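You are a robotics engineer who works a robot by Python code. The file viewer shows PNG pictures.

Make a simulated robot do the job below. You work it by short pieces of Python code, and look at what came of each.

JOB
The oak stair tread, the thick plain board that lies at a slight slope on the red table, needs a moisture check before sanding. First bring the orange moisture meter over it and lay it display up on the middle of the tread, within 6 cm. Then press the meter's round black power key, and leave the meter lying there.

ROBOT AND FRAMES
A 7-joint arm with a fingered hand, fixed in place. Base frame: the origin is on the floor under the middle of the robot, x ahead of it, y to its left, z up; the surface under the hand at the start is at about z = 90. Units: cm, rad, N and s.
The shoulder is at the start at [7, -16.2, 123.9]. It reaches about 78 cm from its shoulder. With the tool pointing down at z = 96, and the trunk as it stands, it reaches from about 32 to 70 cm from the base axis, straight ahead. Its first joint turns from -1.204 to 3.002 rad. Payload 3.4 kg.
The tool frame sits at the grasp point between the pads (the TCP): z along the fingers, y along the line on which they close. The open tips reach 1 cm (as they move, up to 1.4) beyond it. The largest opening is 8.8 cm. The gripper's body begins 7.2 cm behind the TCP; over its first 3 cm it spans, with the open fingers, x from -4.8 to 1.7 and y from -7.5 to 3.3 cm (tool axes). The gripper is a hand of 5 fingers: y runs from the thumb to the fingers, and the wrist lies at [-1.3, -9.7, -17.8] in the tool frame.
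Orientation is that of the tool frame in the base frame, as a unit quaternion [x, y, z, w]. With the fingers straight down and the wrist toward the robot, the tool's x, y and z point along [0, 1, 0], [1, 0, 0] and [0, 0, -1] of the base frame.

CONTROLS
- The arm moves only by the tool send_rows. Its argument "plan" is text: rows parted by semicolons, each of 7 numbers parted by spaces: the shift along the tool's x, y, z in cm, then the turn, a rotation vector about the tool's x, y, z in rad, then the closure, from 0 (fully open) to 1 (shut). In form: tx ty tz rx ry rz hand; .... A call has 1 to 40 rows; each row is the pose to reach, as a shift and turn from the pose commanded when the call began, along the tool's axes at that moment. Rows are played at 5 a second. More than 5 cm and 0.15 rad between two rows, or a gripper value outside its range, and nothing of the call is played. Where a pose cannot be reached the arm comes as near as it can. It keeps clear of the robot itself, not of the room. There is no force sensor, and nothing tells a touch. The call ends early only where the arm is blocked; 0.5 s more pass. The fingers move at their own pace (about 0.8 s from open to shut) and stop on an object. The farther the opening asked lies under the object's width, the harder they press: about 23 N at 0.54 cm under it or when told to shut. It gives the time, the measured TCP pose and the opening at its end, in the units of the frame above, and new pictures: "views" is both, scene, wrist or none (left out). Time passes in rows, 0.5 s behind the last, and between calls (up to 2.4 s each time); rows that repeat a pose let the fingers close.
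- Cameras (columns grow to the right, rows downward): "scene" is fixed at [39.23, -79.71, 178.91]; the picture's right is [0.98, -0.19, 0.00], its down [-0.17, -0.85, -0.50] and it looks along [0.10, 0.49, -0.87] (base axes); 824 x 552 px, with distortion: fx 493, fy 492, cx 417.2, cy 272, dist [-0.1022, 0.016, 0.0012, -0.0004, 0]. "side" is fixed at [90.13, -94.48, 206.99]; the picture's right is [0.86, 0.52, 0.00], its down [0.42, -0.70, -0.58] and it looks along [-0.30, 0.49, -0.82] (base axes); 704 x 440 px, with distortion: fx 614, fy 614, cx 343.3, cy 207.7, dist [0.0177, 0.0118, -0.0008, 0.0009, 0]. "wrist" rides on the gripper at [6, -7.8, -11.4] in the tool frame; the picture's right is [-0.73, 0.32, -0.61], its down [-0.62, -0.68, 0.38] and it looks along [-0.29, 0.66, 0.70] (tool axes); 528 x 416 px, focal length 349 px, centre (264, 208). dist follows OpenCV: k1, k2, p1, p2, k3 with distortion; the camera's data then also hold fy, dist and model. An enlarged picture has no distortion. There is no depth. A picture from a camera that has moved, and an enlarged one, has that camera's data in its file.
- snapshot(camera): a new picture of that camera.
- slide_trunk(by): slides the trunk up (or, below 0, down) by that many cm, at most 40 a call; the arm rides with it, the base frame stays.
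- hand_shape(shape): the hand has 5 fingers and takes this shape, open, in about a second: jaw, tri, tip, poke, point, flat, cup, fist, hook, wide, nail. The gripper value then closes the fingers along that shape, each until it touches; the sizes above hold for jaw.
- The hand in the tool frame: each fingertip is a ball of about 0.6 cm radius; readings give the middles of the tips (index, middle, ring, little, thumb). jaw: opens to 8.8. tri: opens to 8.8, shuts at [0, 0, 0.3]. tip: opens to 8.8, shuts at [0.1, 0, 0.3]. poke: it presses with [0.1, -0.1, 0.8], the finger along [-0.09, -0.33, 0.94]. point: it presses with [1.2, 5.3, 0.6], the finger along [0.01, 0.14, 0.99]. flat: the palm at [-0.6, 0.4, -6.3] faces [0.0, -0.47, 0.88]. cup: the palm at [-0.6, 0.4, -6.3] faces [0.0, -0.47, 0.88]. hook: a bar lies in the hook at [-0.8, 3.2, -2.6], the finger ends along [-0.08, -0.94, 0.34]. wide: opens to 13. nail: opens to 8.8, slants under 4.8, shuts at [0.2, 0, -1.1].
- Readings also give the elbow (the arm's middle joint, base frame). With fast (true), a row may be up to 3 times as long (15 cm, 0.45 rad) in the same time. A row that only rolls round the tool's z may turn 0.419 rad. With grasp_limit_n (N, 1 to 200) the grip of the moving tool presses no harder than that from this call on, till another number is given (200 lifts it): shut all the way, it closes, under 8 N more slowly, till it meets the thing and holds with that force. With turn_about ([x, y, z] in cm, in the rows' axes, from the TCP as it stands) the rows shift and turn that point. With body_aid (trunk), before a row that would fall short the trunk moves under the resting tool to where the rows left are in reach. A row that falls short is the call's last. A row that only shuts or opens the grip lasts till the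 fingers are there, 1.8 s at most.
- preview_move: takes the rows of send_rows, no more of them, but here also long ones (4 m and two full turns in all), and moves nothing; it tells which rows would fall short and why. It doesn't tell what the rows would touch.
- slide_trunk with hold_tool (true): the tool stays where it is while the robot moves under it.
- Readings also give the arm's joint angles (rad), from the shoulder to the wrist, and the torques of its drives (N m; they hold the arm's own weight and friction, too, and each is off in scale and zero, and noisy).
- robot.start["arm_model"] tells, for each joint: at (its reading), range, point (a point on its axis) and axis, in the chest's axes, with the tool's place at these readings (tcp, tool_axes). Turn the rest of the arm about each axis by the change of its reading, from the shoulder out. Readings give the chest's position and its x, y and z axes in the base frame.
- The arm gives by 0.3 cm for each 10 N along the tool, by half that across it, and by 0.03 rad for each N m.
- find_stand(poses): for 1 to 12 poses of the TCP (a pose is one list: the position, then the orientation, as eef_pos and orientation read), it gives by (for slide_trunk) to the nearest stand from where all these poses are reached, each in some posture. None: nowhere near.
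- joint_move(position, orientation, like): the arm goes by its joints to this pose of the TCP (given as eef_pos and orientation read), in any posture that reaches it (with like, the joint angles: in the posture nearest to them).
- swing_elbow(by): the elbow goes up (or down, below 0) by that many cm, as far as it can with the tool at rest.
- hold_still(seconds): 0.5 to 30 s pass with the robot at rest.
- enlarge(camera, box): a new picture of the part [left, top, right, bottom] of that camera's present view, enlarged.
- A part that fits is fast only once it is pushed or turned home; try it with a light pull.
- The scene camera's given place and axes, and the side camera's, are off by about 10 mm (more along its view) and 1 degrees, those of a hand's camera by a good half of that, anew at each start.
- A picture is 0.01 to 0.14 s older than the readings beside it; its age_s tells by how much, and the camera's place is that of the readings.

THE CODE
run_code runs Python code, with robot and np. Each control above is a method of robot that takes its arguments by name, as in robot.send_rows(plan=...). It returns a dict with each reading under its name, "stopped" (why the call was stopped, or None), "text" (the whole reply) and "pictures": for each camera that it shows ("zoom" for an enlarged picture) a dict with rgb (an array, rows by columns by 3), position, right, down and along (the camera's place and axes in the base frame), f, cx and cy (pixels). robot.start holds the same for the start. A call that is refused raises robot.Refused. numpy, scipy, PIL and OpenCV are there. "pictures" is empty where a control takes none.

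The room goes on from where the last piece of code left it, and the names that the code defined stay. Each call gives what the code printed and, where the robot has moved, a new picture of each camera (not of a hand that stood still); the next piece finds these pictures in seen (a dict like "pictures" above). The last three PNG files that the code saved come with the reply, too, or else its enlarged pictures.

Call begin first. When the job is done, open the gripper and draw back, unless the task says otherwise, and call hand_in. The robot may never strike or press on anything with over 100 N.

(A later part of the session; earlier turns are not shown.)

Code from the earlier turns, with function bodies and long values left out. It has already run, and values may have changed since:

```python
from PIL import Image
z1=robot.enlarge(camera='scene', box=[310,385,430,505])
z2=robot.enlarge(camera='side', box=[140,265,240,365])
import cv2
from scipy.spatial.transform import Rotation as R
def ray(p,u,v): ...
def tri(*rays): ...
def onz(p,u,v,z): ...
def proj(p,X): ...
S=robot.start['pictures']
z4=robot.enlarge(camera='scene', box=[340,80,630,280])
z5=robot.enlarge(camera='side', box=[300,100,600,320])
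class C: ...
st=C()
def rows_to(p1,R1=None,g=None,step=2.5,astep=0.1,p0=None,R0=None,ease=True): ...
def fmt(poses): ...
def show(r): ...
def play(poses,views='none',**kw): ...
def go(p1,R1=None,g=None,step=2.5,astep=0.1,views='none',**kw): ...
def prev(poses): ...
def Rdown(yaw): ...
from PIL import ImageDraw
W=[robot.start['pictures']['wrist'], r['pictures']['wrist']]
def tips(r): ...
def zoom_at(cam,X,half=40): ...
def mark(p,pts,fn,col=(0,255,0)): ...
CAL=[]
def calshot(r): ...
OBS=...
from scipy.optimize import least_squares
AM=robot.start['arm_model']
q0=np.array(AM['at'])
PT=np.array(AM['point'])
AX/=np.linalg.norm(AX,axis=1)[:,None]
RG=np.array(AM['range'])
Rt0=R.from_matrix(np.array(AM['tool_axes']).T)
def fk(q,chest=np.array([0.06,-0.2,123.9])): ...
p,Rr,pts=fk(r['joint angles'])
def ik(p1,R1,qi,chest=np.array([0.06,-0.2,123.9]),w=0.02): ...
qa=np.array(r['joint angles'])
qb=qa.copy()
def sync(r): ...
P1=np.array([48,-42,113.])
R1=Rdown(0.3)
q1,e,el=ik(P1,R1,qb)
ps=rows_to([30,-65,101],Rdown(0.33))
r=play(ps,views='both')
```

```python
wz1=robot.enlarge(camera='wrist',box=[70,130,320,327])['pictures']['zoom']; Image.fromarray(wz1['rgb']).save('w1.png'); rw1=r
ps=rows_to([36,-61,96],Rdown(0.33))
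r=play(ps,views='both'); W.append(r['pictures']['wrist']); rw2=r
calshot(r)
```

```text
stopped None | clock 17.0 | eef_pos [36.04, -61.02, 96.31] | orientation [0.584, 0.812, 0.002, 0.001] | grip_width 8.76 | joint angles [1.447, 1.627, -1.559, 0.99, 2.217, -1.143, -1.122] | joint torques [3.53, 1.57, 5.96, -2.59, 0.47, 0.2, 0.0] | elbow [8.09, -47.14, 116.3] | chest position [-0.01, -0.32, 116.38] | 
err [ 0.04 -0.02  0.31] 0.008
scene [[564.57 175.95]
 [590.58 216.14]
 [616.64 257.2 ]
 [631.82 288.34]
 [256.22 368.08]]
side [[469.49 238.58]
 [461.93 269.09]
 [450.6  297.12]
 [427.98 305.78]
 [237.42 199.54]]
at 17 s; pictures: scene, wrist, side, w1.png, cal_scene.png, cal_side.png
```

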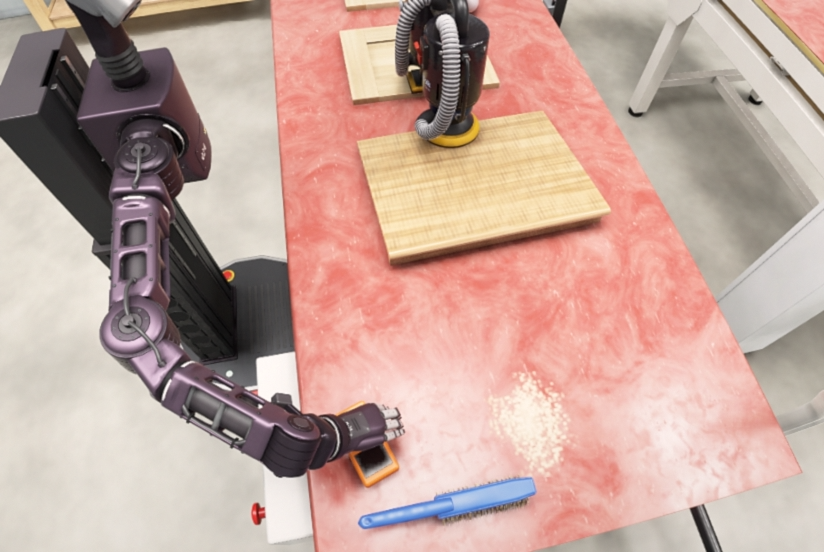

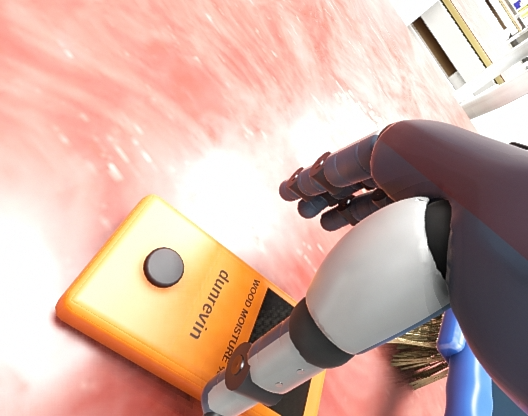

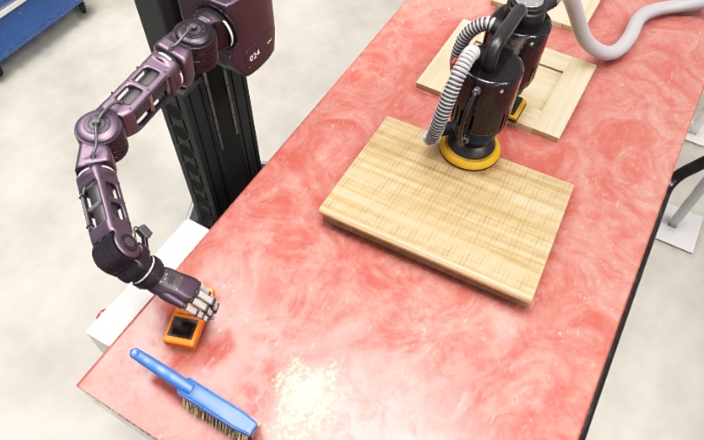

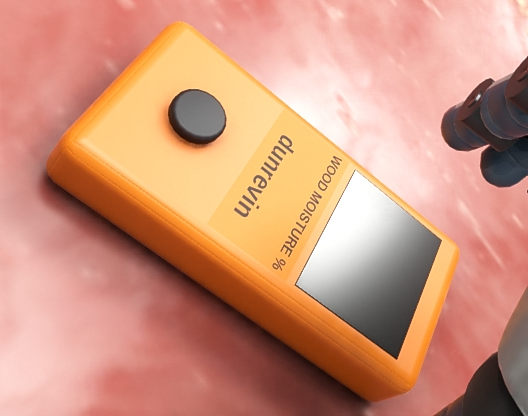

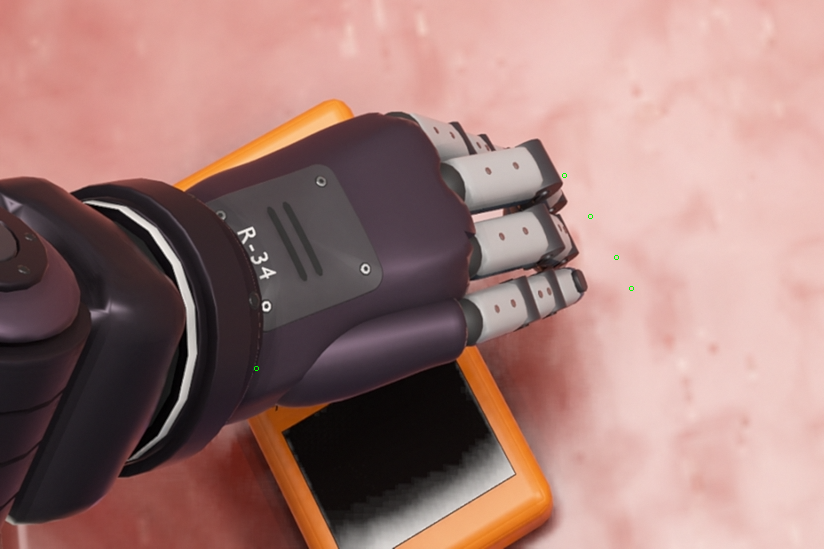

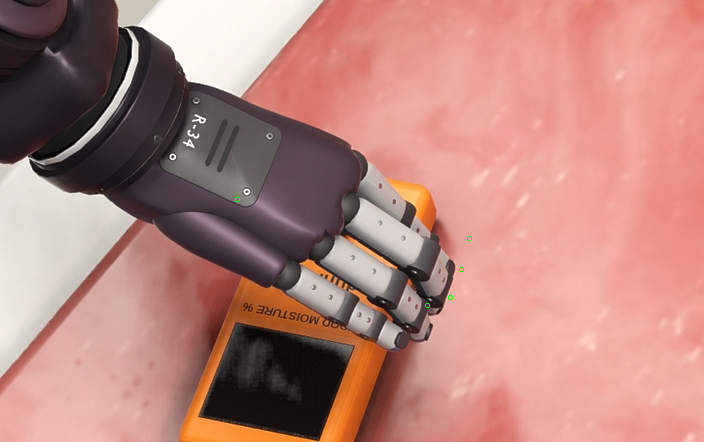

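```python
wz2=robot.enlarge(camera='wrist',box=[40,180,340,416])['pictures']['zoom']; Image.fromarray(wz2['rgb']).save('w2.png')
za,zb=z1['pictures']['zoom'],z2['pictures']['zoom']; zc,zd=z4['pictures']['zoom'],z5['pictures']['zoom']
HOBS=[]  # (cam, pic, reading, name, uv)
def addh(i,cam,d):
    for n,uv in d.items(): HOBS.append((cam,CAL[i][2][cam],CAL[i][0],n,uv))
addh(0,'side',dict(B=(246,48),C=(325,71),D=(297,103))); addh(0,'scene',dict(D=(341,53),B=(251,6)))
addh(1,'scene',dict(C=(364,53),D=(410,121))); addh(1,'side',dict(A=(248,56),B=(231,105),C=(314,99),D=(298,148)))
addh(2,'scene',dict(A=(171,232),B=(216,333),C=(289,188),D=(333,286))); addh(2,'side',dict(A=(173,94),B=(145,151),C=(251,131),D=(225,188)))
addh(3,'scene',dict(B=(266,306),C=(321,181),D=(365,268))); addh(3,'side',dict(A=(196,100),B=(172,156),C=(269,135),D=(246,191)))
OBS+=[('scene',CAL[2][2]['scene'],CAL[2][1][3],(581,282)),('side',CAL[2][2]['side'],CAL[2][1][3],(387,342)),
      ('scene',CAL[3][2]['scene'],CAL[3][1][3],(569,284)),('side',CAL[3][2]['side'],CAL[3][1][3],(393,338))]
WOBS=[]
def addw(cam,p,d,sig=1.5):
    for n,uv in d.items(): WOBS.append((cam,p,n,uv,sig))
addw('scene',za,dict(key=(340,154),d1=(343,317),d2=(464,247),d3=(517,349),d4=(394,423)))
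addw('side',zb,dict(key=(375,127),d1=(282,224),d2=(390,245),d3=(359,331),d4=(248,309)))
addw('wrist',wz1,dict(key=(198,114),d1=(295,285),d2=(356,170),d3=(442,240),d4=(398,359)),2)
addw('wrist',W[-1],dict(key=(164,266),d2=(268,287)),1.5)
addw('scene',zc,dict(t1=(65,178),t2=(562,93)));addw('side',zd,dict(t1=(227,32),t2=(600,171)))
addw('wrist',W[1],dict(t1=(7,306)),1.5)
addw('scene',zc,dict(t3=(743,361),t4=(148,483)),4);addw('side',zd,dict(t3=(516,402),t4=(90,220)),4)
addw('wrist',W[2],dict(t3=(326,97),t4=(20,350)),4)
addw('wrist',W[3],dict(t3=(287,55)),4)
def adj(p,x):
    # x: shift (right, down, along) and turn in camera axes
    M=np.stack([p['right'],p['down'],p['along']],1)
    M2=M@R.from_rotvec(x[3:6]).as_matrix()
    q=dict(p);q['position']=np.array(p['position'])+M@x[:3];q['right'],q['down'],q['along']=M2.T
    return q
def solve():
    hn=sorted({o[3] for o in HOBS}); wn=sorted({o[2] for o in WOBS})
    h0=[np.array([-1,-2,-10.]) for n in hn]
    w0=[tri(*[ray(o[1],*o[3]) for o in WOBS if o[2]==n])[0] for n in wn]
    x0=np.r_[np.zeros(18),np.ravel(h0),np.ravel(w0)]
    def un(x):
        cams=dict(scene=x[:6],side=x[6:12],wrist=x[12:18])
        return cams,dict(zip(hn,x[18:18+3*len(hn)].reshape(-1,3))),dict(zip(wn,x[18+3*len(hn):].reshape(-1,3)))
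    def f(x):
        cams,H,Wp=un(x);res=[]
        for c,k in [('scene',1),('side',1),('wrist',.55)]:
            res+=list(cams[c]/(k*np.array([.8,.8,1.2,.013,.013,.013])))
        for cam,p,X,uv in OBS: res+=list((proj(adj(p,cams[cam]),X)[0]-uv)/5)
        for cam,p,rr,n,uv in HOBS:
            X=np.array(rr['eef_pos'])+R.from_quat(rr['orientation']).apply(H[n]); res+=list((proj(adj(p,cams[cam]),X)[0]-uv)/3)
        for cam,p,n,uv,s in WOBS: res+=list((proj(adj(p,cams[cam]),Wp[n])[0]-uv)/s)
        return np.array(res)
    s=least_squares(f,x0,loss='soft_l1',x_scale='jac')
    print('rms',np.sqrt(np.mean(s.fun**2)),'max',np.abs(s.fun).max())
    return (*un(s.x),s)
CAM,H,WP,s=solve()
np.set_printoptions(precision=3)
print(CAM);print(H);np.set_printoptions(precision=2)
for k,v in WP.items():print(k,v)
print(s.fun)
```

```text
rms 0.4876954145767958 max 2.5399379543541585
{'scene': array([ 0.532,  0.248, -0.208,  0.002,  0.016, -0.002]), 'side': array([ 0.105, -0.46 , -0.764,  0.005,  0.012,  0.006]), 'wrist': array([-0.511,  0.3  ,  0.078,  0.005,  0.005,  0.018])}
{'A': array([  0.081,  -2.437, -11.605]), 'B': array([ -2.405,  -2.42 , -11.655]), 'C': array([ 0.019,  0.121, -9.901]), 'D': array([-2.406,  0.094, -9.864])}
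d1 [ 33.33 -64.18  92.58]
d2 [ 38.3  -62.54  92.68]
d3 [ 39.66 -66.59  92.59]
d4 [ 34.7  -68.26  92.61]
key [ 34.09 -58.18  93.02]
t1 [44.01  8.54 91.63]
t2 [93.   11.24 91.41]
t3 [ 94.87 -25.39  95.58]
t4 [ 45.87 -27.99  95.56]
[ 0.67  0.31 -0.17  0.17  1.23 -0.15  0.13 -0.57 -0.64  0.41  0.93  0.48
 -1.16  0.68  0.12  0.66  0.71  2.54  0.54 -0.25  0.17  0.04  0.71  0.71
 -0.41  0.38  0.49 -0.98  0.32 -0.2  -0.72 -0.35  0.16  0.28 -1.28  0.57
  0.5   0.28 -0.97  0.04  0.22 -0.38  0.3   0.03  0.36 -0.03  0.3   0.18
  0.85  0.15  0.36  0.03 -0.89 -0.12 -0.84 -0.3  -0.34 -0.13 -0.09 -0.19
 -0.3  -0.4  -0.28 -0.42  0.11  0.08  0.04  0.56  0.56  0.7   0.25  0.52
  0.18  0.2   0.02  0.4   0.14  0.35 -0.16  0.36 -0.35 -0.39  0.16 -0.35
  0.03 -0.14  0.07 -0.31 -0.04 -0.28  0.   -0.14 -0.05 -0.32  0.09 -0.49
 -0.34  0.26  0.25 -0.3   0.25 -0.19 -0.09  0.18  0.1   0.    0.38  0.03
 -0.31  0.14 -0.7   0.2   0.13 -0.05  0.82 -0.14  0.1  -0.15  0.47 -0.56
 -0.26 -0.3   0.   -0.11 -0.67  1.09 -0.81  0.94 -0.5   0.34 -0.06 -0.17
 -0.05 -0.17 -0.05  0.23  0.14 -0.51  0.26 -0.35  0.71  0.2  -0.01 -0.36
  0.11 -0.55 -0.25  0.97 -0.21  0.19  0.05  0.39]
at 17 s; pictures: w2.png
```

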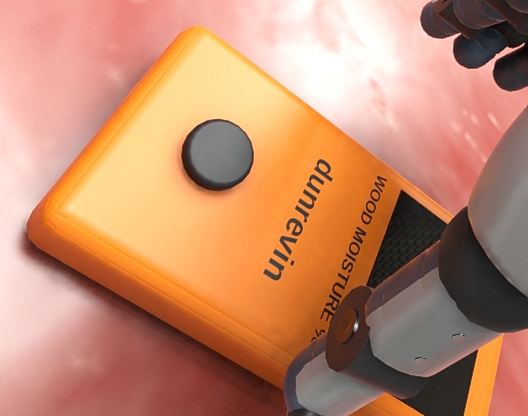

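```python
def A_(cam,p): return adj(p,CAM[cam])
ax=(WP['d1']+WP['d2']-WP['d3']-WP['d4']);ax[2]=0;ax/=np.linalg.norm(ax); wd=np.array([ax[1],-ax[0],0]); print(ax,wd,np.arctan2(wd[1],wd[0]))
dc=(WP['d1']+WP['d2']+WP['d3']+WP['d4'])/4
print('key',(WP['key']-dc)@ax,(WP['key']-dc)@wd)
# rectified view of the meter
def rect(p,o,e1,e2,r1,r2,sc=40):
    a=np.arange(r1[0],r1[1],1/sc);b=np.arange(r2[1],r2[0],-1/sc)
    Aa,Bb=np.meshgrid(a,b);X=o+Aa[...,None]*e1+Bb[...,None]*e2
    uv=proj(p,X.reshape(-1,3)).reshape(*Aa.shape,2).astype(np.float32)
    im=cv2.remap(p['rgb'],uv[...,0],uv[...,1],cv2.INTER_LINEAR)
    im=Image.fromarray(im);d=ImageDraw.Draw(im)
    stp=1 if sc>=25 else 5
    for t in range(int(np.ceil(r1[0]/stp))*stp,int(r1[1])+1,stp): d.line([((t-r1[0])*sc,0),((t-r1[0])*sc,8)],fill=(0,0,255));d.text(((t-r1[0])*sc+2,8),str(t),fill=(0,0,255))
    for t in range(int(np.ceil(r2[0]/stp))*stp,int(r2[1])+1,stp): d.line([(0,(r2[1]-t)*sc),(8,(r2[1]-t)*sc)],fill=(0,0,255));d.text((10,(r2[1]-t)*sc-4),str(t),fill=(0,0,255))
    return np.array(im)
ims=[rect(A_(c,p),dc,wd,ax,(-5,5),(-6,12)) for c,p in [('scene',za),('side',zb),('wrist',wz1)]]
Image.fromarray(np.hstack(ims)).save('rect.png')
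zs1=robot.enlarge(camera='scene', box=[365,0,545,160])['pictures']['zoom']
zs2=robot.enlarge(camera='side', box=[380,0,580,180])['pictures']['zoom']
Image.fromarray(zs1['rgb']).save('s1.png');Image.fromarray(zs2['rgb']).save('s2.png')
```

```text
[-0.32  0.95  0.  ] [0.95 0.32 0.  ] 0.32414565039075927
key 7.606110536316574 0.020536315981300943
at 17 s; pictures: rect.png, s1.png, s2.png
```

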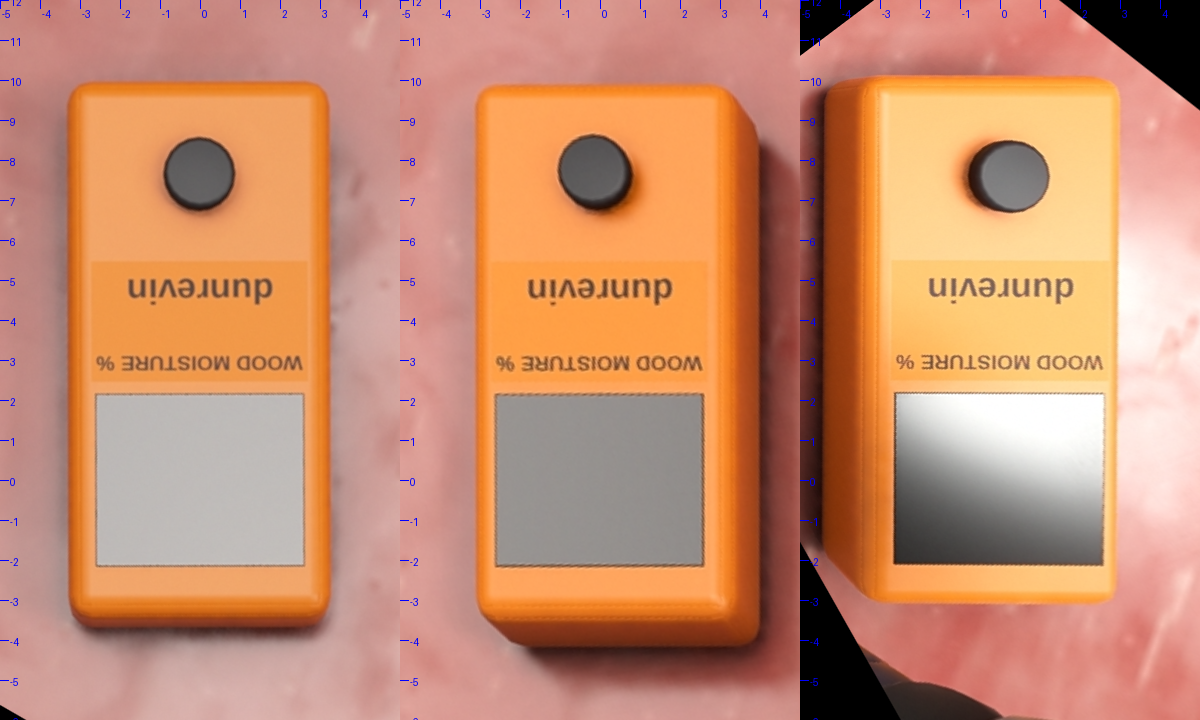

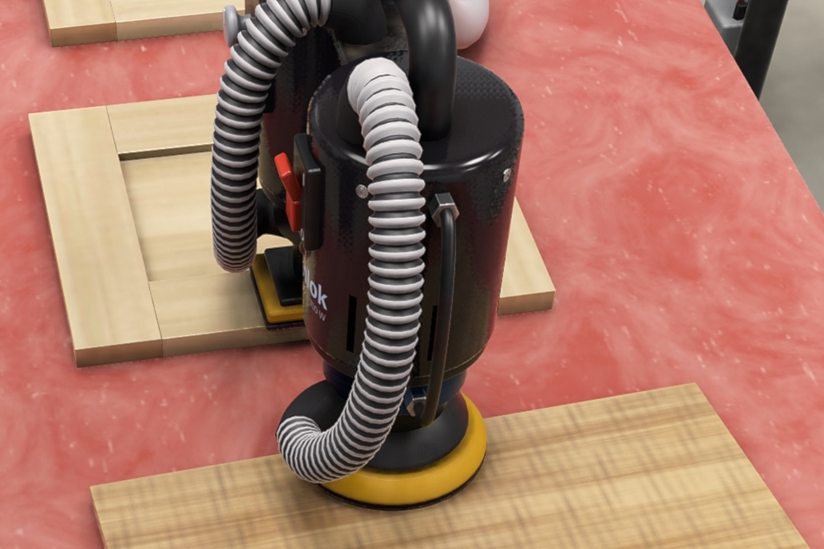

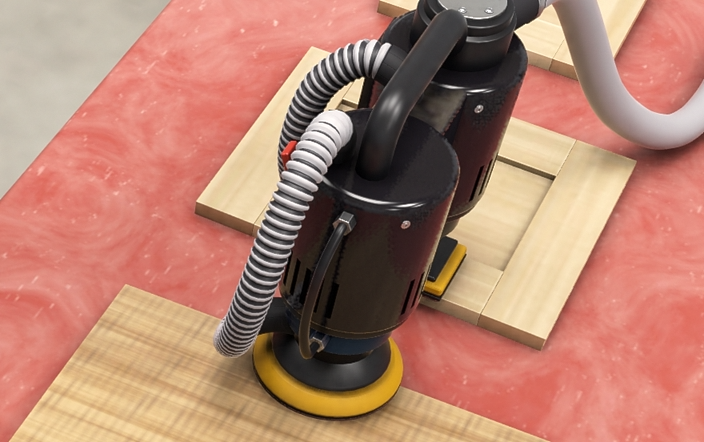

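```python
c1=A_('scene',zs1);c2=A_('side',zs2);cw=A_('wrist',W[1]);cw0=A_('wrist',W[0])
h1=np.array([(378,80),(390,125),(396,190),(397,260),(392,330),(378,395),(352,445),(320,463),(298,440)])
h2=np.array([(333,130),(308,165),(288,210),(268,260),(250,305),(234,342),(238,330)])
hw=np.array([(406,0),(401,60),(383,110),(345,155),(300,183),(250,199),(205,203),(178,194)])
def dens(h,n=30):
    return np.vstack([h[i]+(h[i+1]-h[i])*t for i in range(len(h)-1) for t in np.linspace(0,1,n)])
for uv in h1:
    out=[]
    for cc,hh in [(c2,h2),(cw,hw)]:
        best=min((tri(ray(c1,*uv),ray(cc,*w)) for w in dens(hh)),key=lambda t:t[1][0]); out.append(best)
    print(uv,*out[0],*out[1])
print('nut',*tri(ray(c1,445,207),ray(c2,346,221)))
print('nut2',*tri(ray(c1,414,402),ray(c2,316,345)))
print('screw',*tri(ray(c1,507,175),ray(c2,406,225)))
print('pad',*tri(ray(c1,402,440),ray(c2,327,358)))
T1,T2,T3,T4=[WP[k] for k in ['t1','t2','t3','t4']]
TC=(T1+T2+T3+T4)/4; te1=(T2+T3-T1-T4);te1/=np.linalg.norm(te1);te2=(T1+T2-T3-T4);te2/=np.linalg.norm(te2);tn=np.cross(te1,te2);tn/=np.linalg.norm(tn)
print(TC,te1,te2,tn)
ims=[rect(A_(c,p),TC,te1,te2,(-30,30),(-25,25),sc=10) for c,p in [('scene',zc),('side',zd)]]
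Image.fromarray(np.hstack(ims)).save('rect.png')
```

```text
[378  80] [ 63.32   4.86 123.71] [0.2, 0.2] [ 62.29   1.91 124.44] [1.22, 1.22]
[390 125] [ 63.24   1.65 123.22] [0.0, 0.0] [ 63.1    1.19 123.35] [0.15, 0.15]
[396 190] [ 63.07  -1.22 121.1 ] [0.02, 0.02] [ 63.05  -1.32 121.16] [0.02, 0.02]
[397 260] [ 62.9   -3.28 117.91] [0.02, 0.02] [ 62.8   -3.58 118.17] [0.01, 0.01]
[392 330] [ 62.58  -4.59 114.  ] [0.03, 0.03] [ 62.52  -4.8  114.24] [0.03, 0.03]
[378 395] [ 61.96  -4.79 109.32] [0.02, 0.02] [ 61.96  -4.85 109.36] [0.01, 0.01]
[352 445] [ 60.89  -3.36 104.  ] [0.0, 0.0] [ 60.96  -3.08 103.7 ] [0.02, 0.02]
[320 463] [59.66  0.29 99.21] [0.04, 0.04] [59.63  0.07 99.38] [0.02, 0.02]
[298 440] [58.91  4.11 97.92] [0.03, 0.03] [ 58.09   0.49 101.35] [0.01, 0.01]
nut [ 67.08   1.62 117.51] [0.06, 0.06]
nut2 [ 66.92   2.61 101.09] [0.23, 0.23]
screw [ 71.64   3.88 117.49] [0.01, 0.01]
pad [67.35  6.6  94.64] [0.4, 0.4]
[69.44 -8.4  93.54] [ 1.    0.05 -0.  ] [-0.05  0.99 -0.11] [-0.    0.11  0.99]
at 17 s; pictures: rect.png
```

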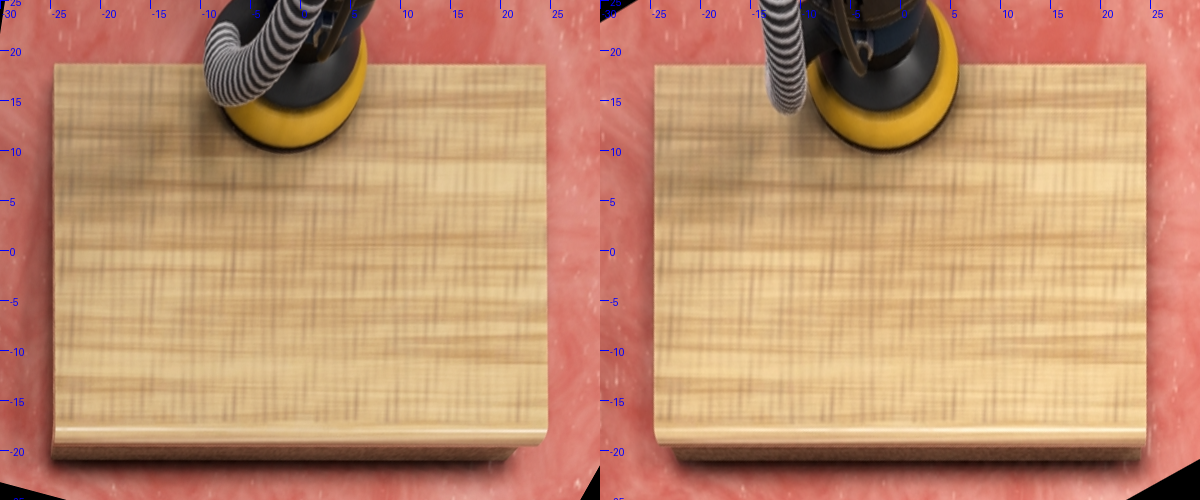

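```python
MC=dc+3.3*ax; yawg=np.arctan2(wd[1],wd[0]); print(MC,yawg)
G=MC+0.3*ax; G[2]=91.7
ps=rows_to([G[0],G[1],96],Rdown(yawg),step=1)
ps+=rows_to([G[0],G[1],93.8],Rdown(yawg),step=0.6,p0=ps[-1][0],R0=ps[-1][1])
prev(ps+rows_to(G,p0=ps[-1][0],R0=ps[-1][1]))
r=play(ps,views='both')
print(tips(r))
Tt=tips(r)-MC; print(np.c_[Tt@wd,Tt@ax,tips(r)[:,2]])
zz=zoom_at('side',MC,40);Image.fromarray(zz['rgb']).save('s1.png')
```

```text
[ 35.45 -62.27  92.62] 0.32414565039075927
every row is in reach
fingertips at the last pose, as now bent (base frame): [[40.0, -60.1, 91.7], [40.5, -61.4, 91.6], [40.9, -62.7, 91.9], [41.1, -64.0, 93.5], [30.7, -63.6, 91.7]]
stopped None | clock 18.6 | eef_pos [35.5, -62.07, 94.0] | orientation [0.586, 0.81, 0.001, 0.002] | grip_width 8.76 | joint angles [1.391, 1.602, -1.614, 0.906, 2.33, -1.108, -1.227] | joint torques [3.07, 2.22, 5.25, -2.63, 0.34, 0.27, 0.05] | elbow [8.52, -47.22, 115.98] | chest position [-0.01, -0.32, 116.38] | 
err [ 0.15 -0.09  0.2 ] 0.007
[[ 40.02 -60.17  93.8 ]
 [ 40.54 -61.39  93.68]
 [ 41.04 -62.71  93.98]
 [ 41.23 -63.97  95.68]
 [ 30.78 -63.66  93.91]]
[[ 5.01  0.53 93.8 ]
 [ 5.11 -0.79 93.68]
 [ 5.16 -2.2  93.98]
 [ 4.95 -3.46 95.68]
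 [-4.87  0.17 93.91]]
at 19 s; pictures: scene, wrist, side, s1.png
```

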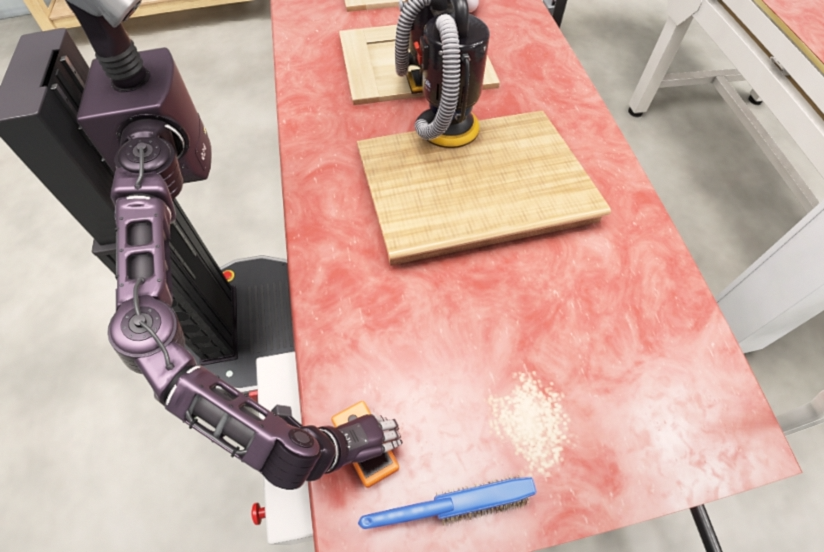

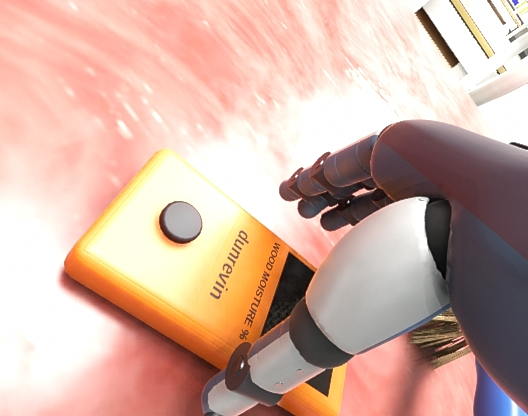

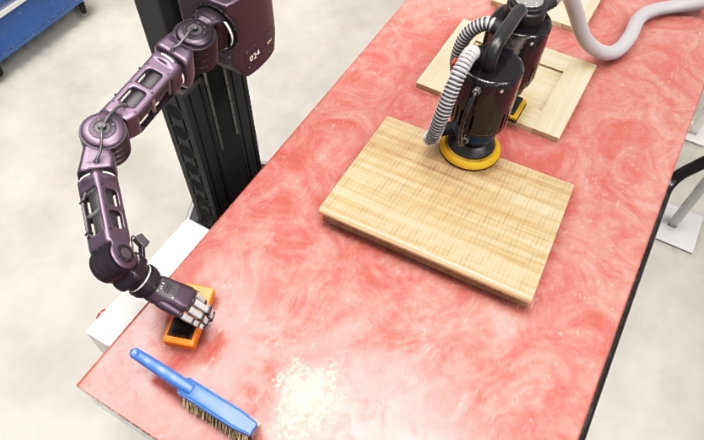

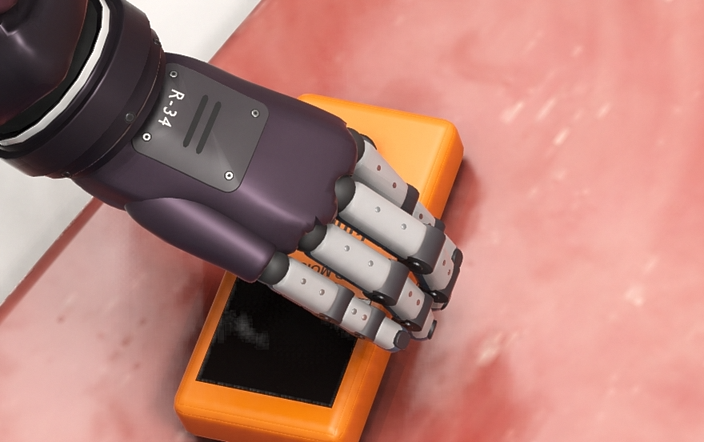

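```python
print(proj(A_('wrist',r['pictures']['wrist']),[WP['key'],WP['d2']]))
G2=G+np.array([-0.1,0,-0.1])
r=go(G2,step=0.5)
print(tips(r))
if abs(r['eef_pos'][2]-91.7)<0.35:
    ps=[(st.p,st.R,g) for g in [0.1,0.18,0.25,0.32,0.4,0.6,1,1,1]]
    r=play(ps,views='both',grasp_limit_n=15)
    print(r['fingertips']);print(tips(r))
    zz=zoom_at('side',MC,40);Image.fromarray(zz['rgb']).save('s1.png')
```

```text
[[181.59 216.04]
 [289.42 247.67]]
stopped None | clock 20.0 | eef_pos [35.49, -62.01, 91.79] | orientation [0.586, 0.81, 0.001, 0.002] | grip_width 8.76 | joint angles [1.337, 1.583, -1.663, 0.888, 2.428, -1.052, -1.292] | joint torques [3.47, 2.85, 5.31, -3.21, 0.36, 0.22, 0.01] | elbow [9.48, -47.26, 115.7] | chest position [0.0, -0.33, 116.38] | 
err [ 0.24 -0.03  0.19] 0.007
[[ 40.01 -60.11  91.59]
 [ 40.53 -61.33  91.47]
 [ 41.03 -62.65  91.77]
 [ 41.22 -63.91  93.47]
 [ 30.77 -63.6   91.7 ]]
stopped None | clock 22.5 | eef_pos [35.44, -62.06, 91.77] | orientation [0.586, 0.81, 0.001, 0.001] | grip_width 7.07 | joint angles [1.337, 1.583, -1.665, 0.885, 2.428, -1.054, -1.293] | joint torques [3.64, 2.42, 5.49, -3.42, 0.47, 0.18, 0.05] | elbow [9.48, -47.26, 115.7] | chest position [0.01, -0.35, 116.38] | 
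err [ 0.19 -0.08  0.17] 0.007
[[0.48, 3.86, 0.45], [-0.88, 3.86, 0.29], [-2.24, 3.94, -0.05], [-3.67, 3.83, -1.17], [0.1, -3.5, 0.39]]
[[ 38.96 -60.4   91.33]
 [ 39.38 -61.69  91.49]
 [ 39.88 -62.95  91.83]
 [ 40.22 -64.35  92.95]
 [ 32.09 -63.06  91.37]]
at 23 s; pictures: scene, wrist, side, s1.png
```

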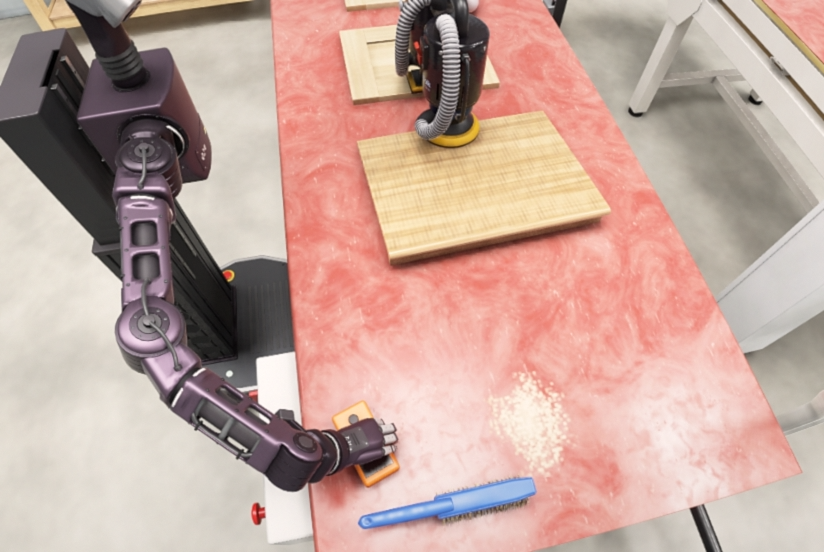

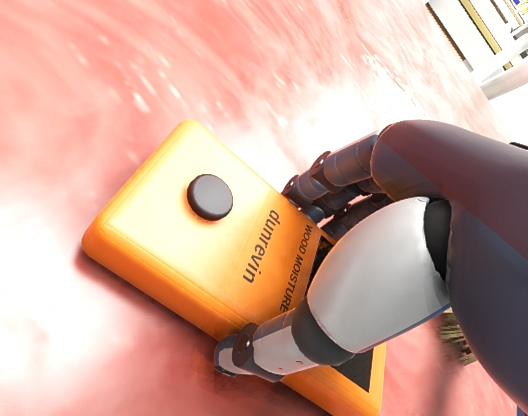

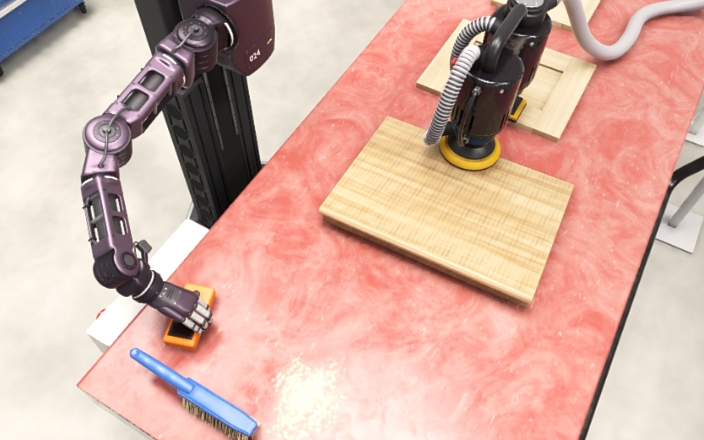

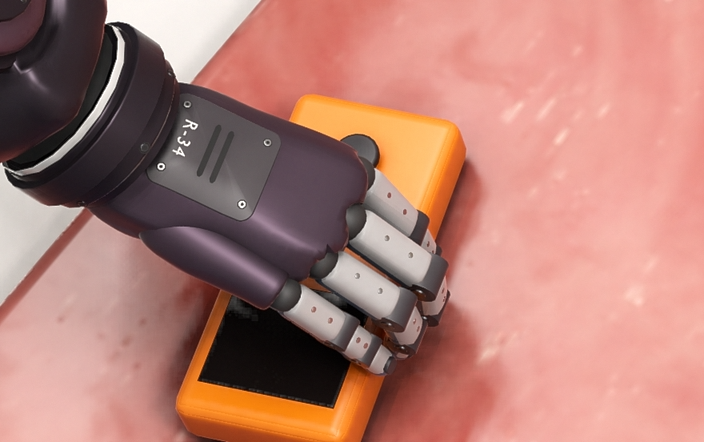

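```python
rg=r; wg=r['pictures']['wrist']
r=go(st.p+np.array([0,0,2.5]),step=0.5,views='both')
print(r['fingertips'])
Image.fromarray(np.hstack([wg['rgb'],r['pictures']['wrist']['rgb']])).save('cmp.png')
```

```text
stopped None | clock 23.9 | eef_pos [35.45, -62.03, 94.12] | orientation [0.586, 0.81, 0.001, 0.002] | grip_width 6.73 | joint angles [1.381, 1.611, -1.593, 0.923, 2.316, -1.108, -1.213] | joint torques [4.43, 2.5, 6.71, -2.88, 0.54, 0.33, -0.03] | elbow [8.53, -47.14, 116.24] | chest position [0.01, -0.35, 116.38] | 
err [ 0.2  -0.05  0.02] 0.007
[[0.48, 3.86, 0.45], [-0.88, 3.73, 0.33], [-2.33, 3.78, -0.01], [-3.5, 3.86, -1.08], [0.06, -3.64, 0.31]]
at 24 s; pictures: scene, wrist, side, cmp.png
```

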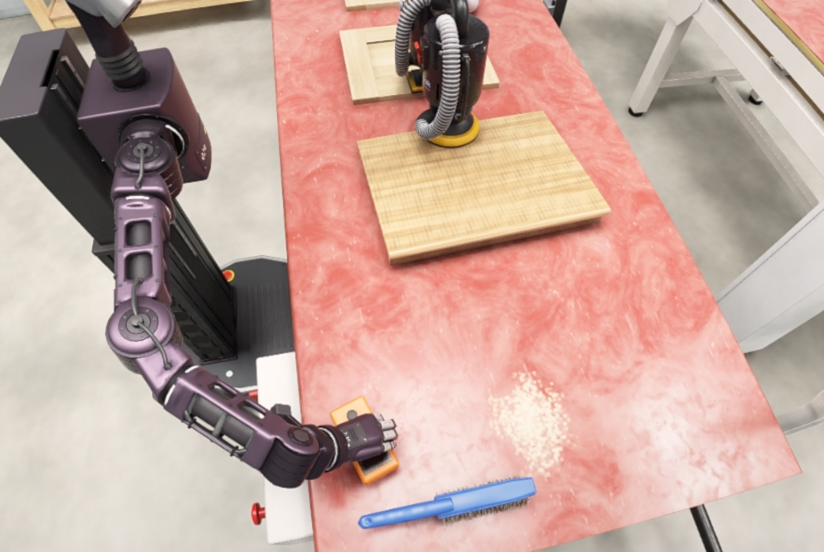

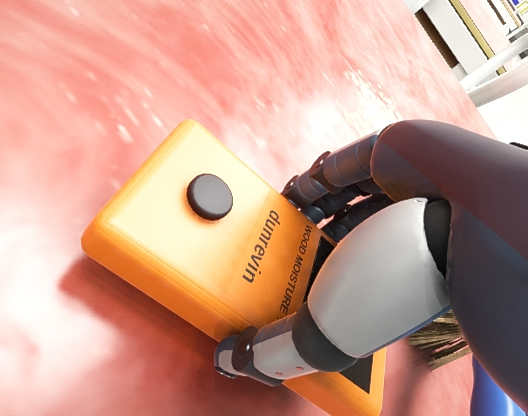

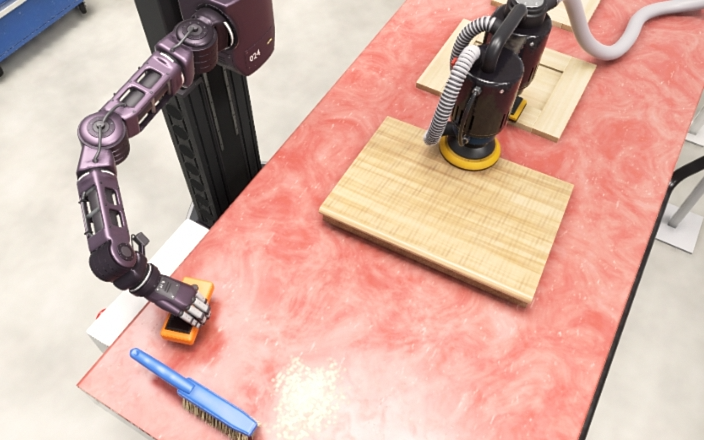

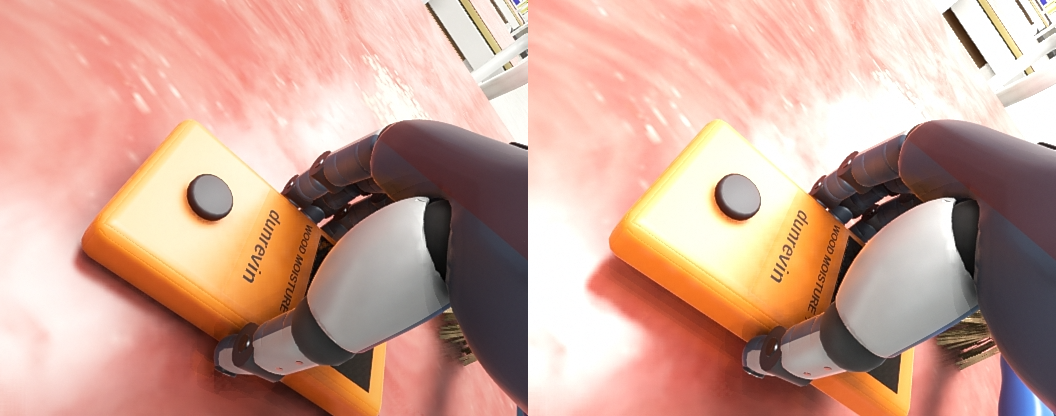

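```python
box=tri(ray(A_('scene',S['scene']),284,411),ray(A_('side',S['side']),143,240));print('box',box)
pp,RR,pts=fk(r['joint angles'],np.array(r['chest position']));print(pts); rbox=r
def Rtread(yaw):
    z=-tn; y=np.array([np.cos(yaw),np.sin(yaw),0]); y-=z*(y@z); y/=np.linalg.norm(y)
    return R.from_matrix(np.stack([np.cross(y,z),y,z],1))
MT=TC-0.7*te1-3.3*te2
for yaw in [0.6,0.8,0.9,1.0,1.1]:
    Rp=Rtread(yaw); P=MT+1.77*tn+Rp.apply([0.3,0,0])
    for dz in [0,5]:
        q,e,el=ik(P+[0,0,dz],Rp,np.array([1.39,0.36,-1.7,0.69,2.01,-0.77,-0.68]),np.array(r['chest position']))
        print(yaw,P,q,round(e,2),el,'wrist',fk(q,np.array(r['chest position']))[2][5],'cam',P+[0,0,dz]+Rp.apply([6,-7.8,-11.4]))
ps=rows_to([37,-59,99],step=1.2)
ps+=rows_to([44,-49,103],p0=ps[-1][0],R0=ps[-1][1],step=2)
ps+=rows_to([64,-27,103],Rdown(0.7),p0=ps[-1][0],R0=ps[-1][1],step=2)
prev(ps)
r=play(ps,views='both')
```

```text
box (array([ 25.37, -58.83, 107.67]), [0.07, 0.07])
[[  6.88  -9.73 116.4 ]
 [  6.88 -16.38 116.4 ]
 [  6.51 -25.65 116.48]
 [  8.44 -47.37 116.08]
 [ 12.98 -54.88 115.1 ]
 [ 26.39 -66.15 112.23]
 [ 29.56 -65.15 107.86]]
0.6 [ 68.73 -11.28  95.64] [ 1.64  0.35 -1.88  0.83  1.82 -0.81 -0.19] 0.0 [ 36.81 -24.46 117.57] wrist [ 61.35 -15.78 114.  ] cam [ 58.86  -9.45 106.87]
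0.6 [ 68.73 -11.28  95.64] [ 1.72  0.35 -1.86  0.83  1.85 -0.91 -0.19] 0.0 [ 36.59 -24.49 120.15] wrist [ 61.35 -15.78 119.  ] cam [ 58.86  -9.45 111.87]
0.8 [ 68.68 -11.31  95.64] [ 1.58  0.3  -1.76  0.64  1.96 -0.94 -0.58] 0.0 [ 37.2  -22.93 116.31] wrist [ 62.73 -17.12 114.15] cam [ 58.89 -11.44 107.09]
0.8 [ 68.68 -11.31  95.64] [ 1.67  0.3  -1.75  0.64  1.97 -1.02 -0.56] 0.0 [ 37.11 -22.89 118.96] wrist [ 62.73 -17.12 119.15] cam [ 58.89 -11.44 112.09]
0.9 [ 68.66 -11.34  95.65] [ 1.56  0.25 -1.7   0.49  2.02 -1.03 -0.78] 0.0 [ 37.53 -21.15 115.74] wrist [ 63.52 -17.69 114.22] cam [ 59.06 -12.42 107.2 ]
0.9 [ 68.66 -11.34  95.65] [ 1.65  0.24 -1.7   0.48  2.02 -1.11 -0.76] 0.0 [ 37.48 -21.06 118.42] wrist [ 63.52 -17.69 119.22] cam [ 59.06 -12.42 112.2 ]
1.0 [ 68.65 -11.36  95.65] [ 1.53  0.12 -1.54  0.2   1.98 -1.17 -1.04] 0.22 [ 37.87 -17.35 115.25] wrist [ 64.1  -18.16 114.27] cam [ 59.33 -13.39 107.31]
1.0 [ 68.65 -11.36  95.65] [ 1.62  0.12 -1.55  0.2   1.98 -1.24 -1.  ] 0.24 [ 37.85 -17.35 117.95] wrist [ 64.07 -18.16 119.25] cam [ 59.33 -13.39 112.31]
1.1 [ 68.63 -11.39  95.65] [ 1.52  0.13 -1.47  0.2   1.93 -1.22 -1.13] 0.97 [ 37.86 -17.53 115.27] wrist [ 64.09 -18.5  114.3 ] cam [ 59.69 -14.32 107.41]
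1.1 [ 68.63 -11.39  95.65] [ 1.61  0.13 -1.43  0.2   1.89 -1.3  -1.09] 0.99 [ 37.84 -17.54 117.93] wrist [ 64.06 -18.51 119.23] cam [ 59.69 -14.32 112.41]
every row is in reach
fingertips at the last pose, as now bent (base frame): [[66.8, -24.4, 102.9], [67.7, -25.5, 103.0], [68.6, -26.6, 103.3], [69.5, -27.6, 104.4], [61.4, -29.5, 103.0]]
stopped None | clock 29.7 | eef_pos [64.45, -27.31, 103.23] | orientation [0.426, 0.905, 0.004, 0.003] | grip_width 6.68 | joint angles [1.525, 0.74, -1.246, 0.902, 1.705, -1.22, -0.583] | joint torques [15.23, -0.87, 6.55, -0.23, 0.36, 0.64, -0.03] | elbow [31.77, -35.3, 116.01] | chest position [0.11, -0.27, 116.52] | 
err [ 0.45 -0.31  0.23] 0.014
at 30 s; pictures: scene, wrist, side
```

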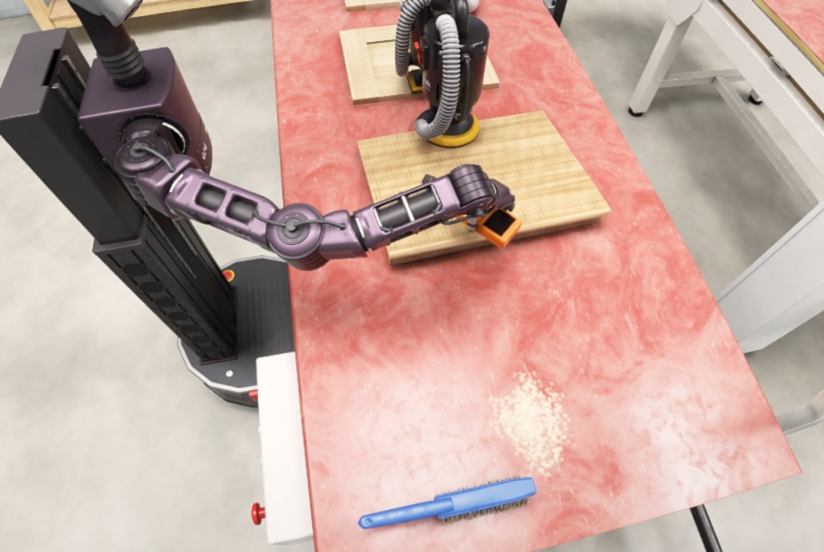

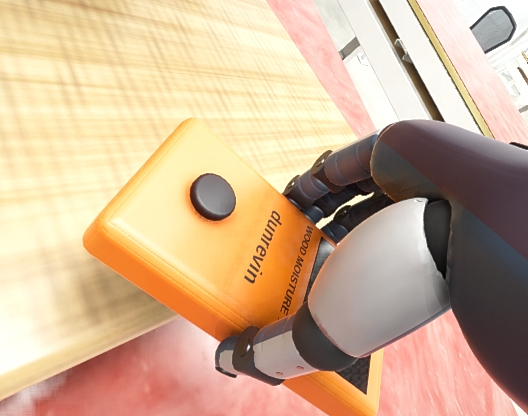

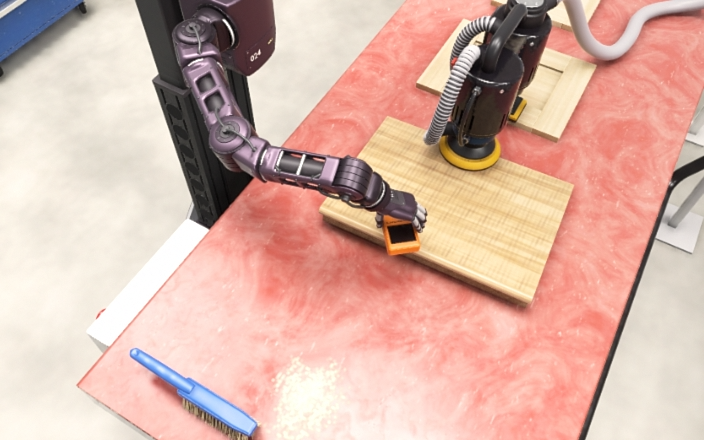

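```python
sync(r)
MT=TC-0.9*te1-3.6*te2
Rp=Rtread(0.82); PP=MT+1.77*tn+Rp.apply([0.25,0,0])
ps=rows_to(PP+3*tn,Rp,step=1.2,astep=0.04)
prev(ps+rows_to(PP,p0=ps[-1][0],R0=ps[-1][1]))
r=play(ps,views='both')
zz=zoom_at('side',PP+[0,0,8],75);Image.fromarray(zz['rgb']).save('s1.png')
zz2=zoom_at('scene',PP+[0,0,8],75);Image.fromarray(zz2['rgb']).save('s2.png')
```

```text
every row is in reach
fingertips at the last pose, as now bent (base frame): [[70.5, -8.6, 94.9], [71.5, -9.4, 95.1], [72.5, -10.4, 95.5], [73.5, -11.2, 96.7], [65.8, -14.3, 95.6]]
stopped None | clock 33.9 | eef_pos [68.19, -11.28, 98.54] | orientation [0.365, 0.929, -0.052, 0.018] | grip_width 6.74 | joint angles [1.497, 0.333, -1.297, 0.717, 1.534, -1.147, -0.515] | joint torques [16.66, -0.32, 5.13, -0.73, 0.26, 0.56, 0.02] | elbow [37.12, -23.66, 115.04] | chest position [0.08, -0.19, 116.41] | 
err [-0.33  0.05 -0.12] 0.01
at 34 s; pictures: scene, wrist, side, s1.png, s2.png
```

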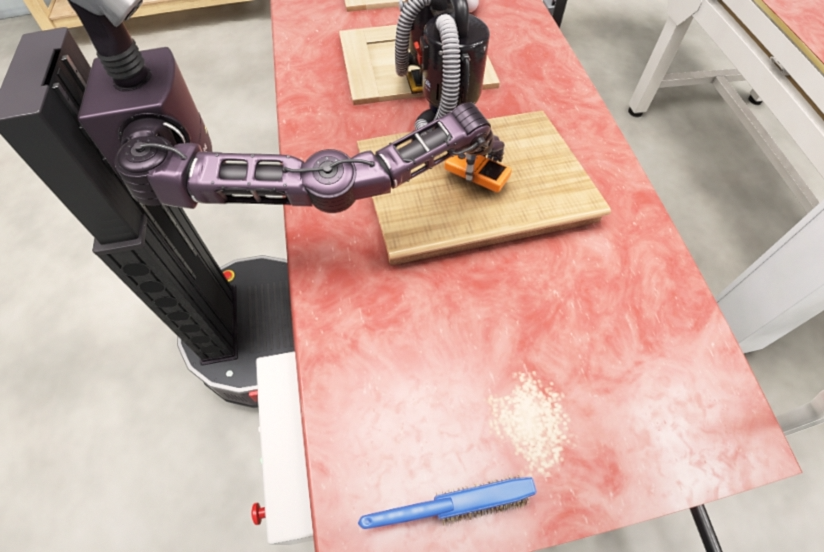

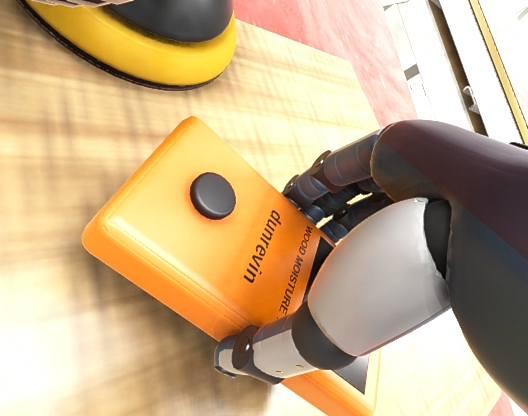

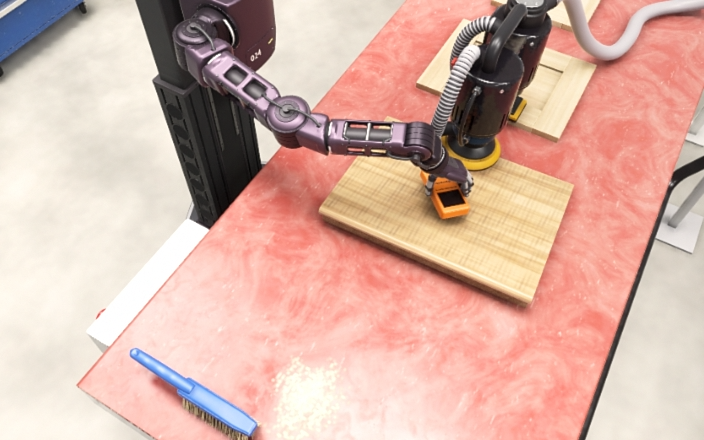

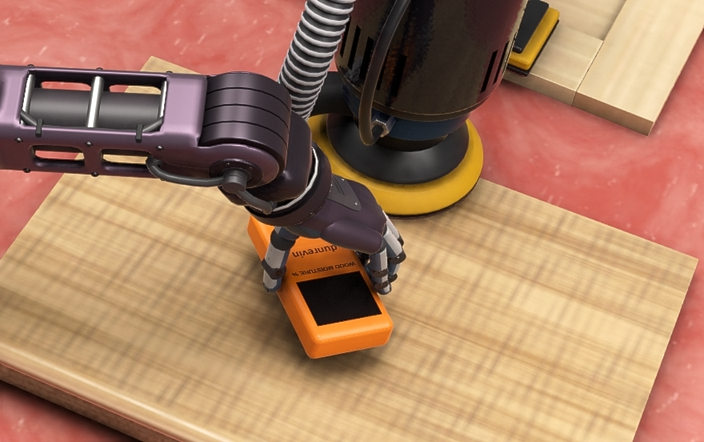

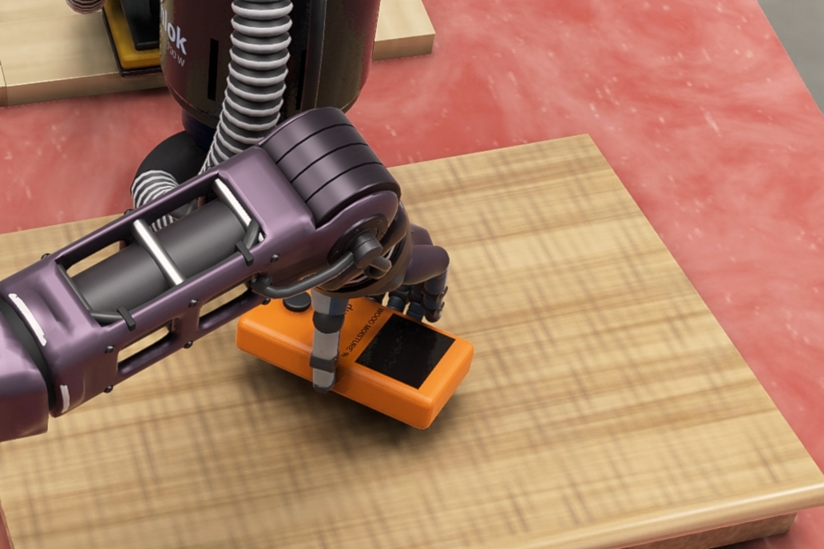

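```python
def rect_raw(p,o,e1,e2,r1,r2,sc=10):
    a=np.arange(r1[0],r1[1],1/sc);b=np.arange(r2[1],r2[0],-1/sc)
    Aa,Bb=np.meshgrid(a,b);X=o+Aa[...,None]*e1+Bb[...,None]*e2
    uv=proj(p,X.reshape(-1,3)).reshape(*Aa.shape,2).astype(np.float32)
    g=cv2.remap(cv2.cvtColor(p['rgb'],cv2.COLOR_RGB2GRAY).astype(np.float32),uv[...,0],uv[...,1],cv2.INTER_LINEAR)
    g=cv2.GaussianBlur(g,(0,0),1)-cv2.GaussianBlur(g,(0,0),6); return (g-g.mean())/g.std()
for cx_,cy_ in [(0,-3),(0,-11),(-14,-3),(14,-3),(14,9),(-16,9)]:
    hs=np.arange(-1.5,1.51,0.1); sc_=[]
    for h in hs:
        o=TC+cx_*te1+cy_*te2+h*tn
        sc_.append((rect_raw(A_('scene',zc),o,te1,te2,(-6,6),(-5,5))*rect_raw(A_('side',zd),o,te1,te2,(-6,6),(-5,5))).mean())
    print(cx_,cy_,round(hs[np.argmax(sc_)],2),round(max(sc_),2))
def hgt(r): return (np.array(r['eef_pos'])-TC)@tn
print(hgt(r))
r=go(st.p-2.0*tn,step=0.5,views='both');print(hgt(r))
```

```text
0 -3 0.3 0.99
0 -11 0.4 0.98
-14 -3 0.3 0.97
14 -3 0.3 0.99
14 9 0.2 0.98
-16 9 0.1 0.82
4.654245335219466
stopped None | clock 35.4 | eef_pos [68.35, -11.59, 96.42] | orientation [0.365, 0.929, -0.052, 0.019] | grip_width 6.75 | joint angles [1.491, 0.339, -1.372, 0.705, 1.599, -1.091, -0.536] | joint torques [17.12, -0.23, 5.67, -0.54, 0.34, 0.51, -0.05] | elbow [36.91, -23.91, 114.65] | chest position [0.18, -0.19, 116.16] | 
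err [-0.18 -0.04 -0.26] 0.009
2.512405019349631
at 35 s; pictures: scene, wrist, side
```

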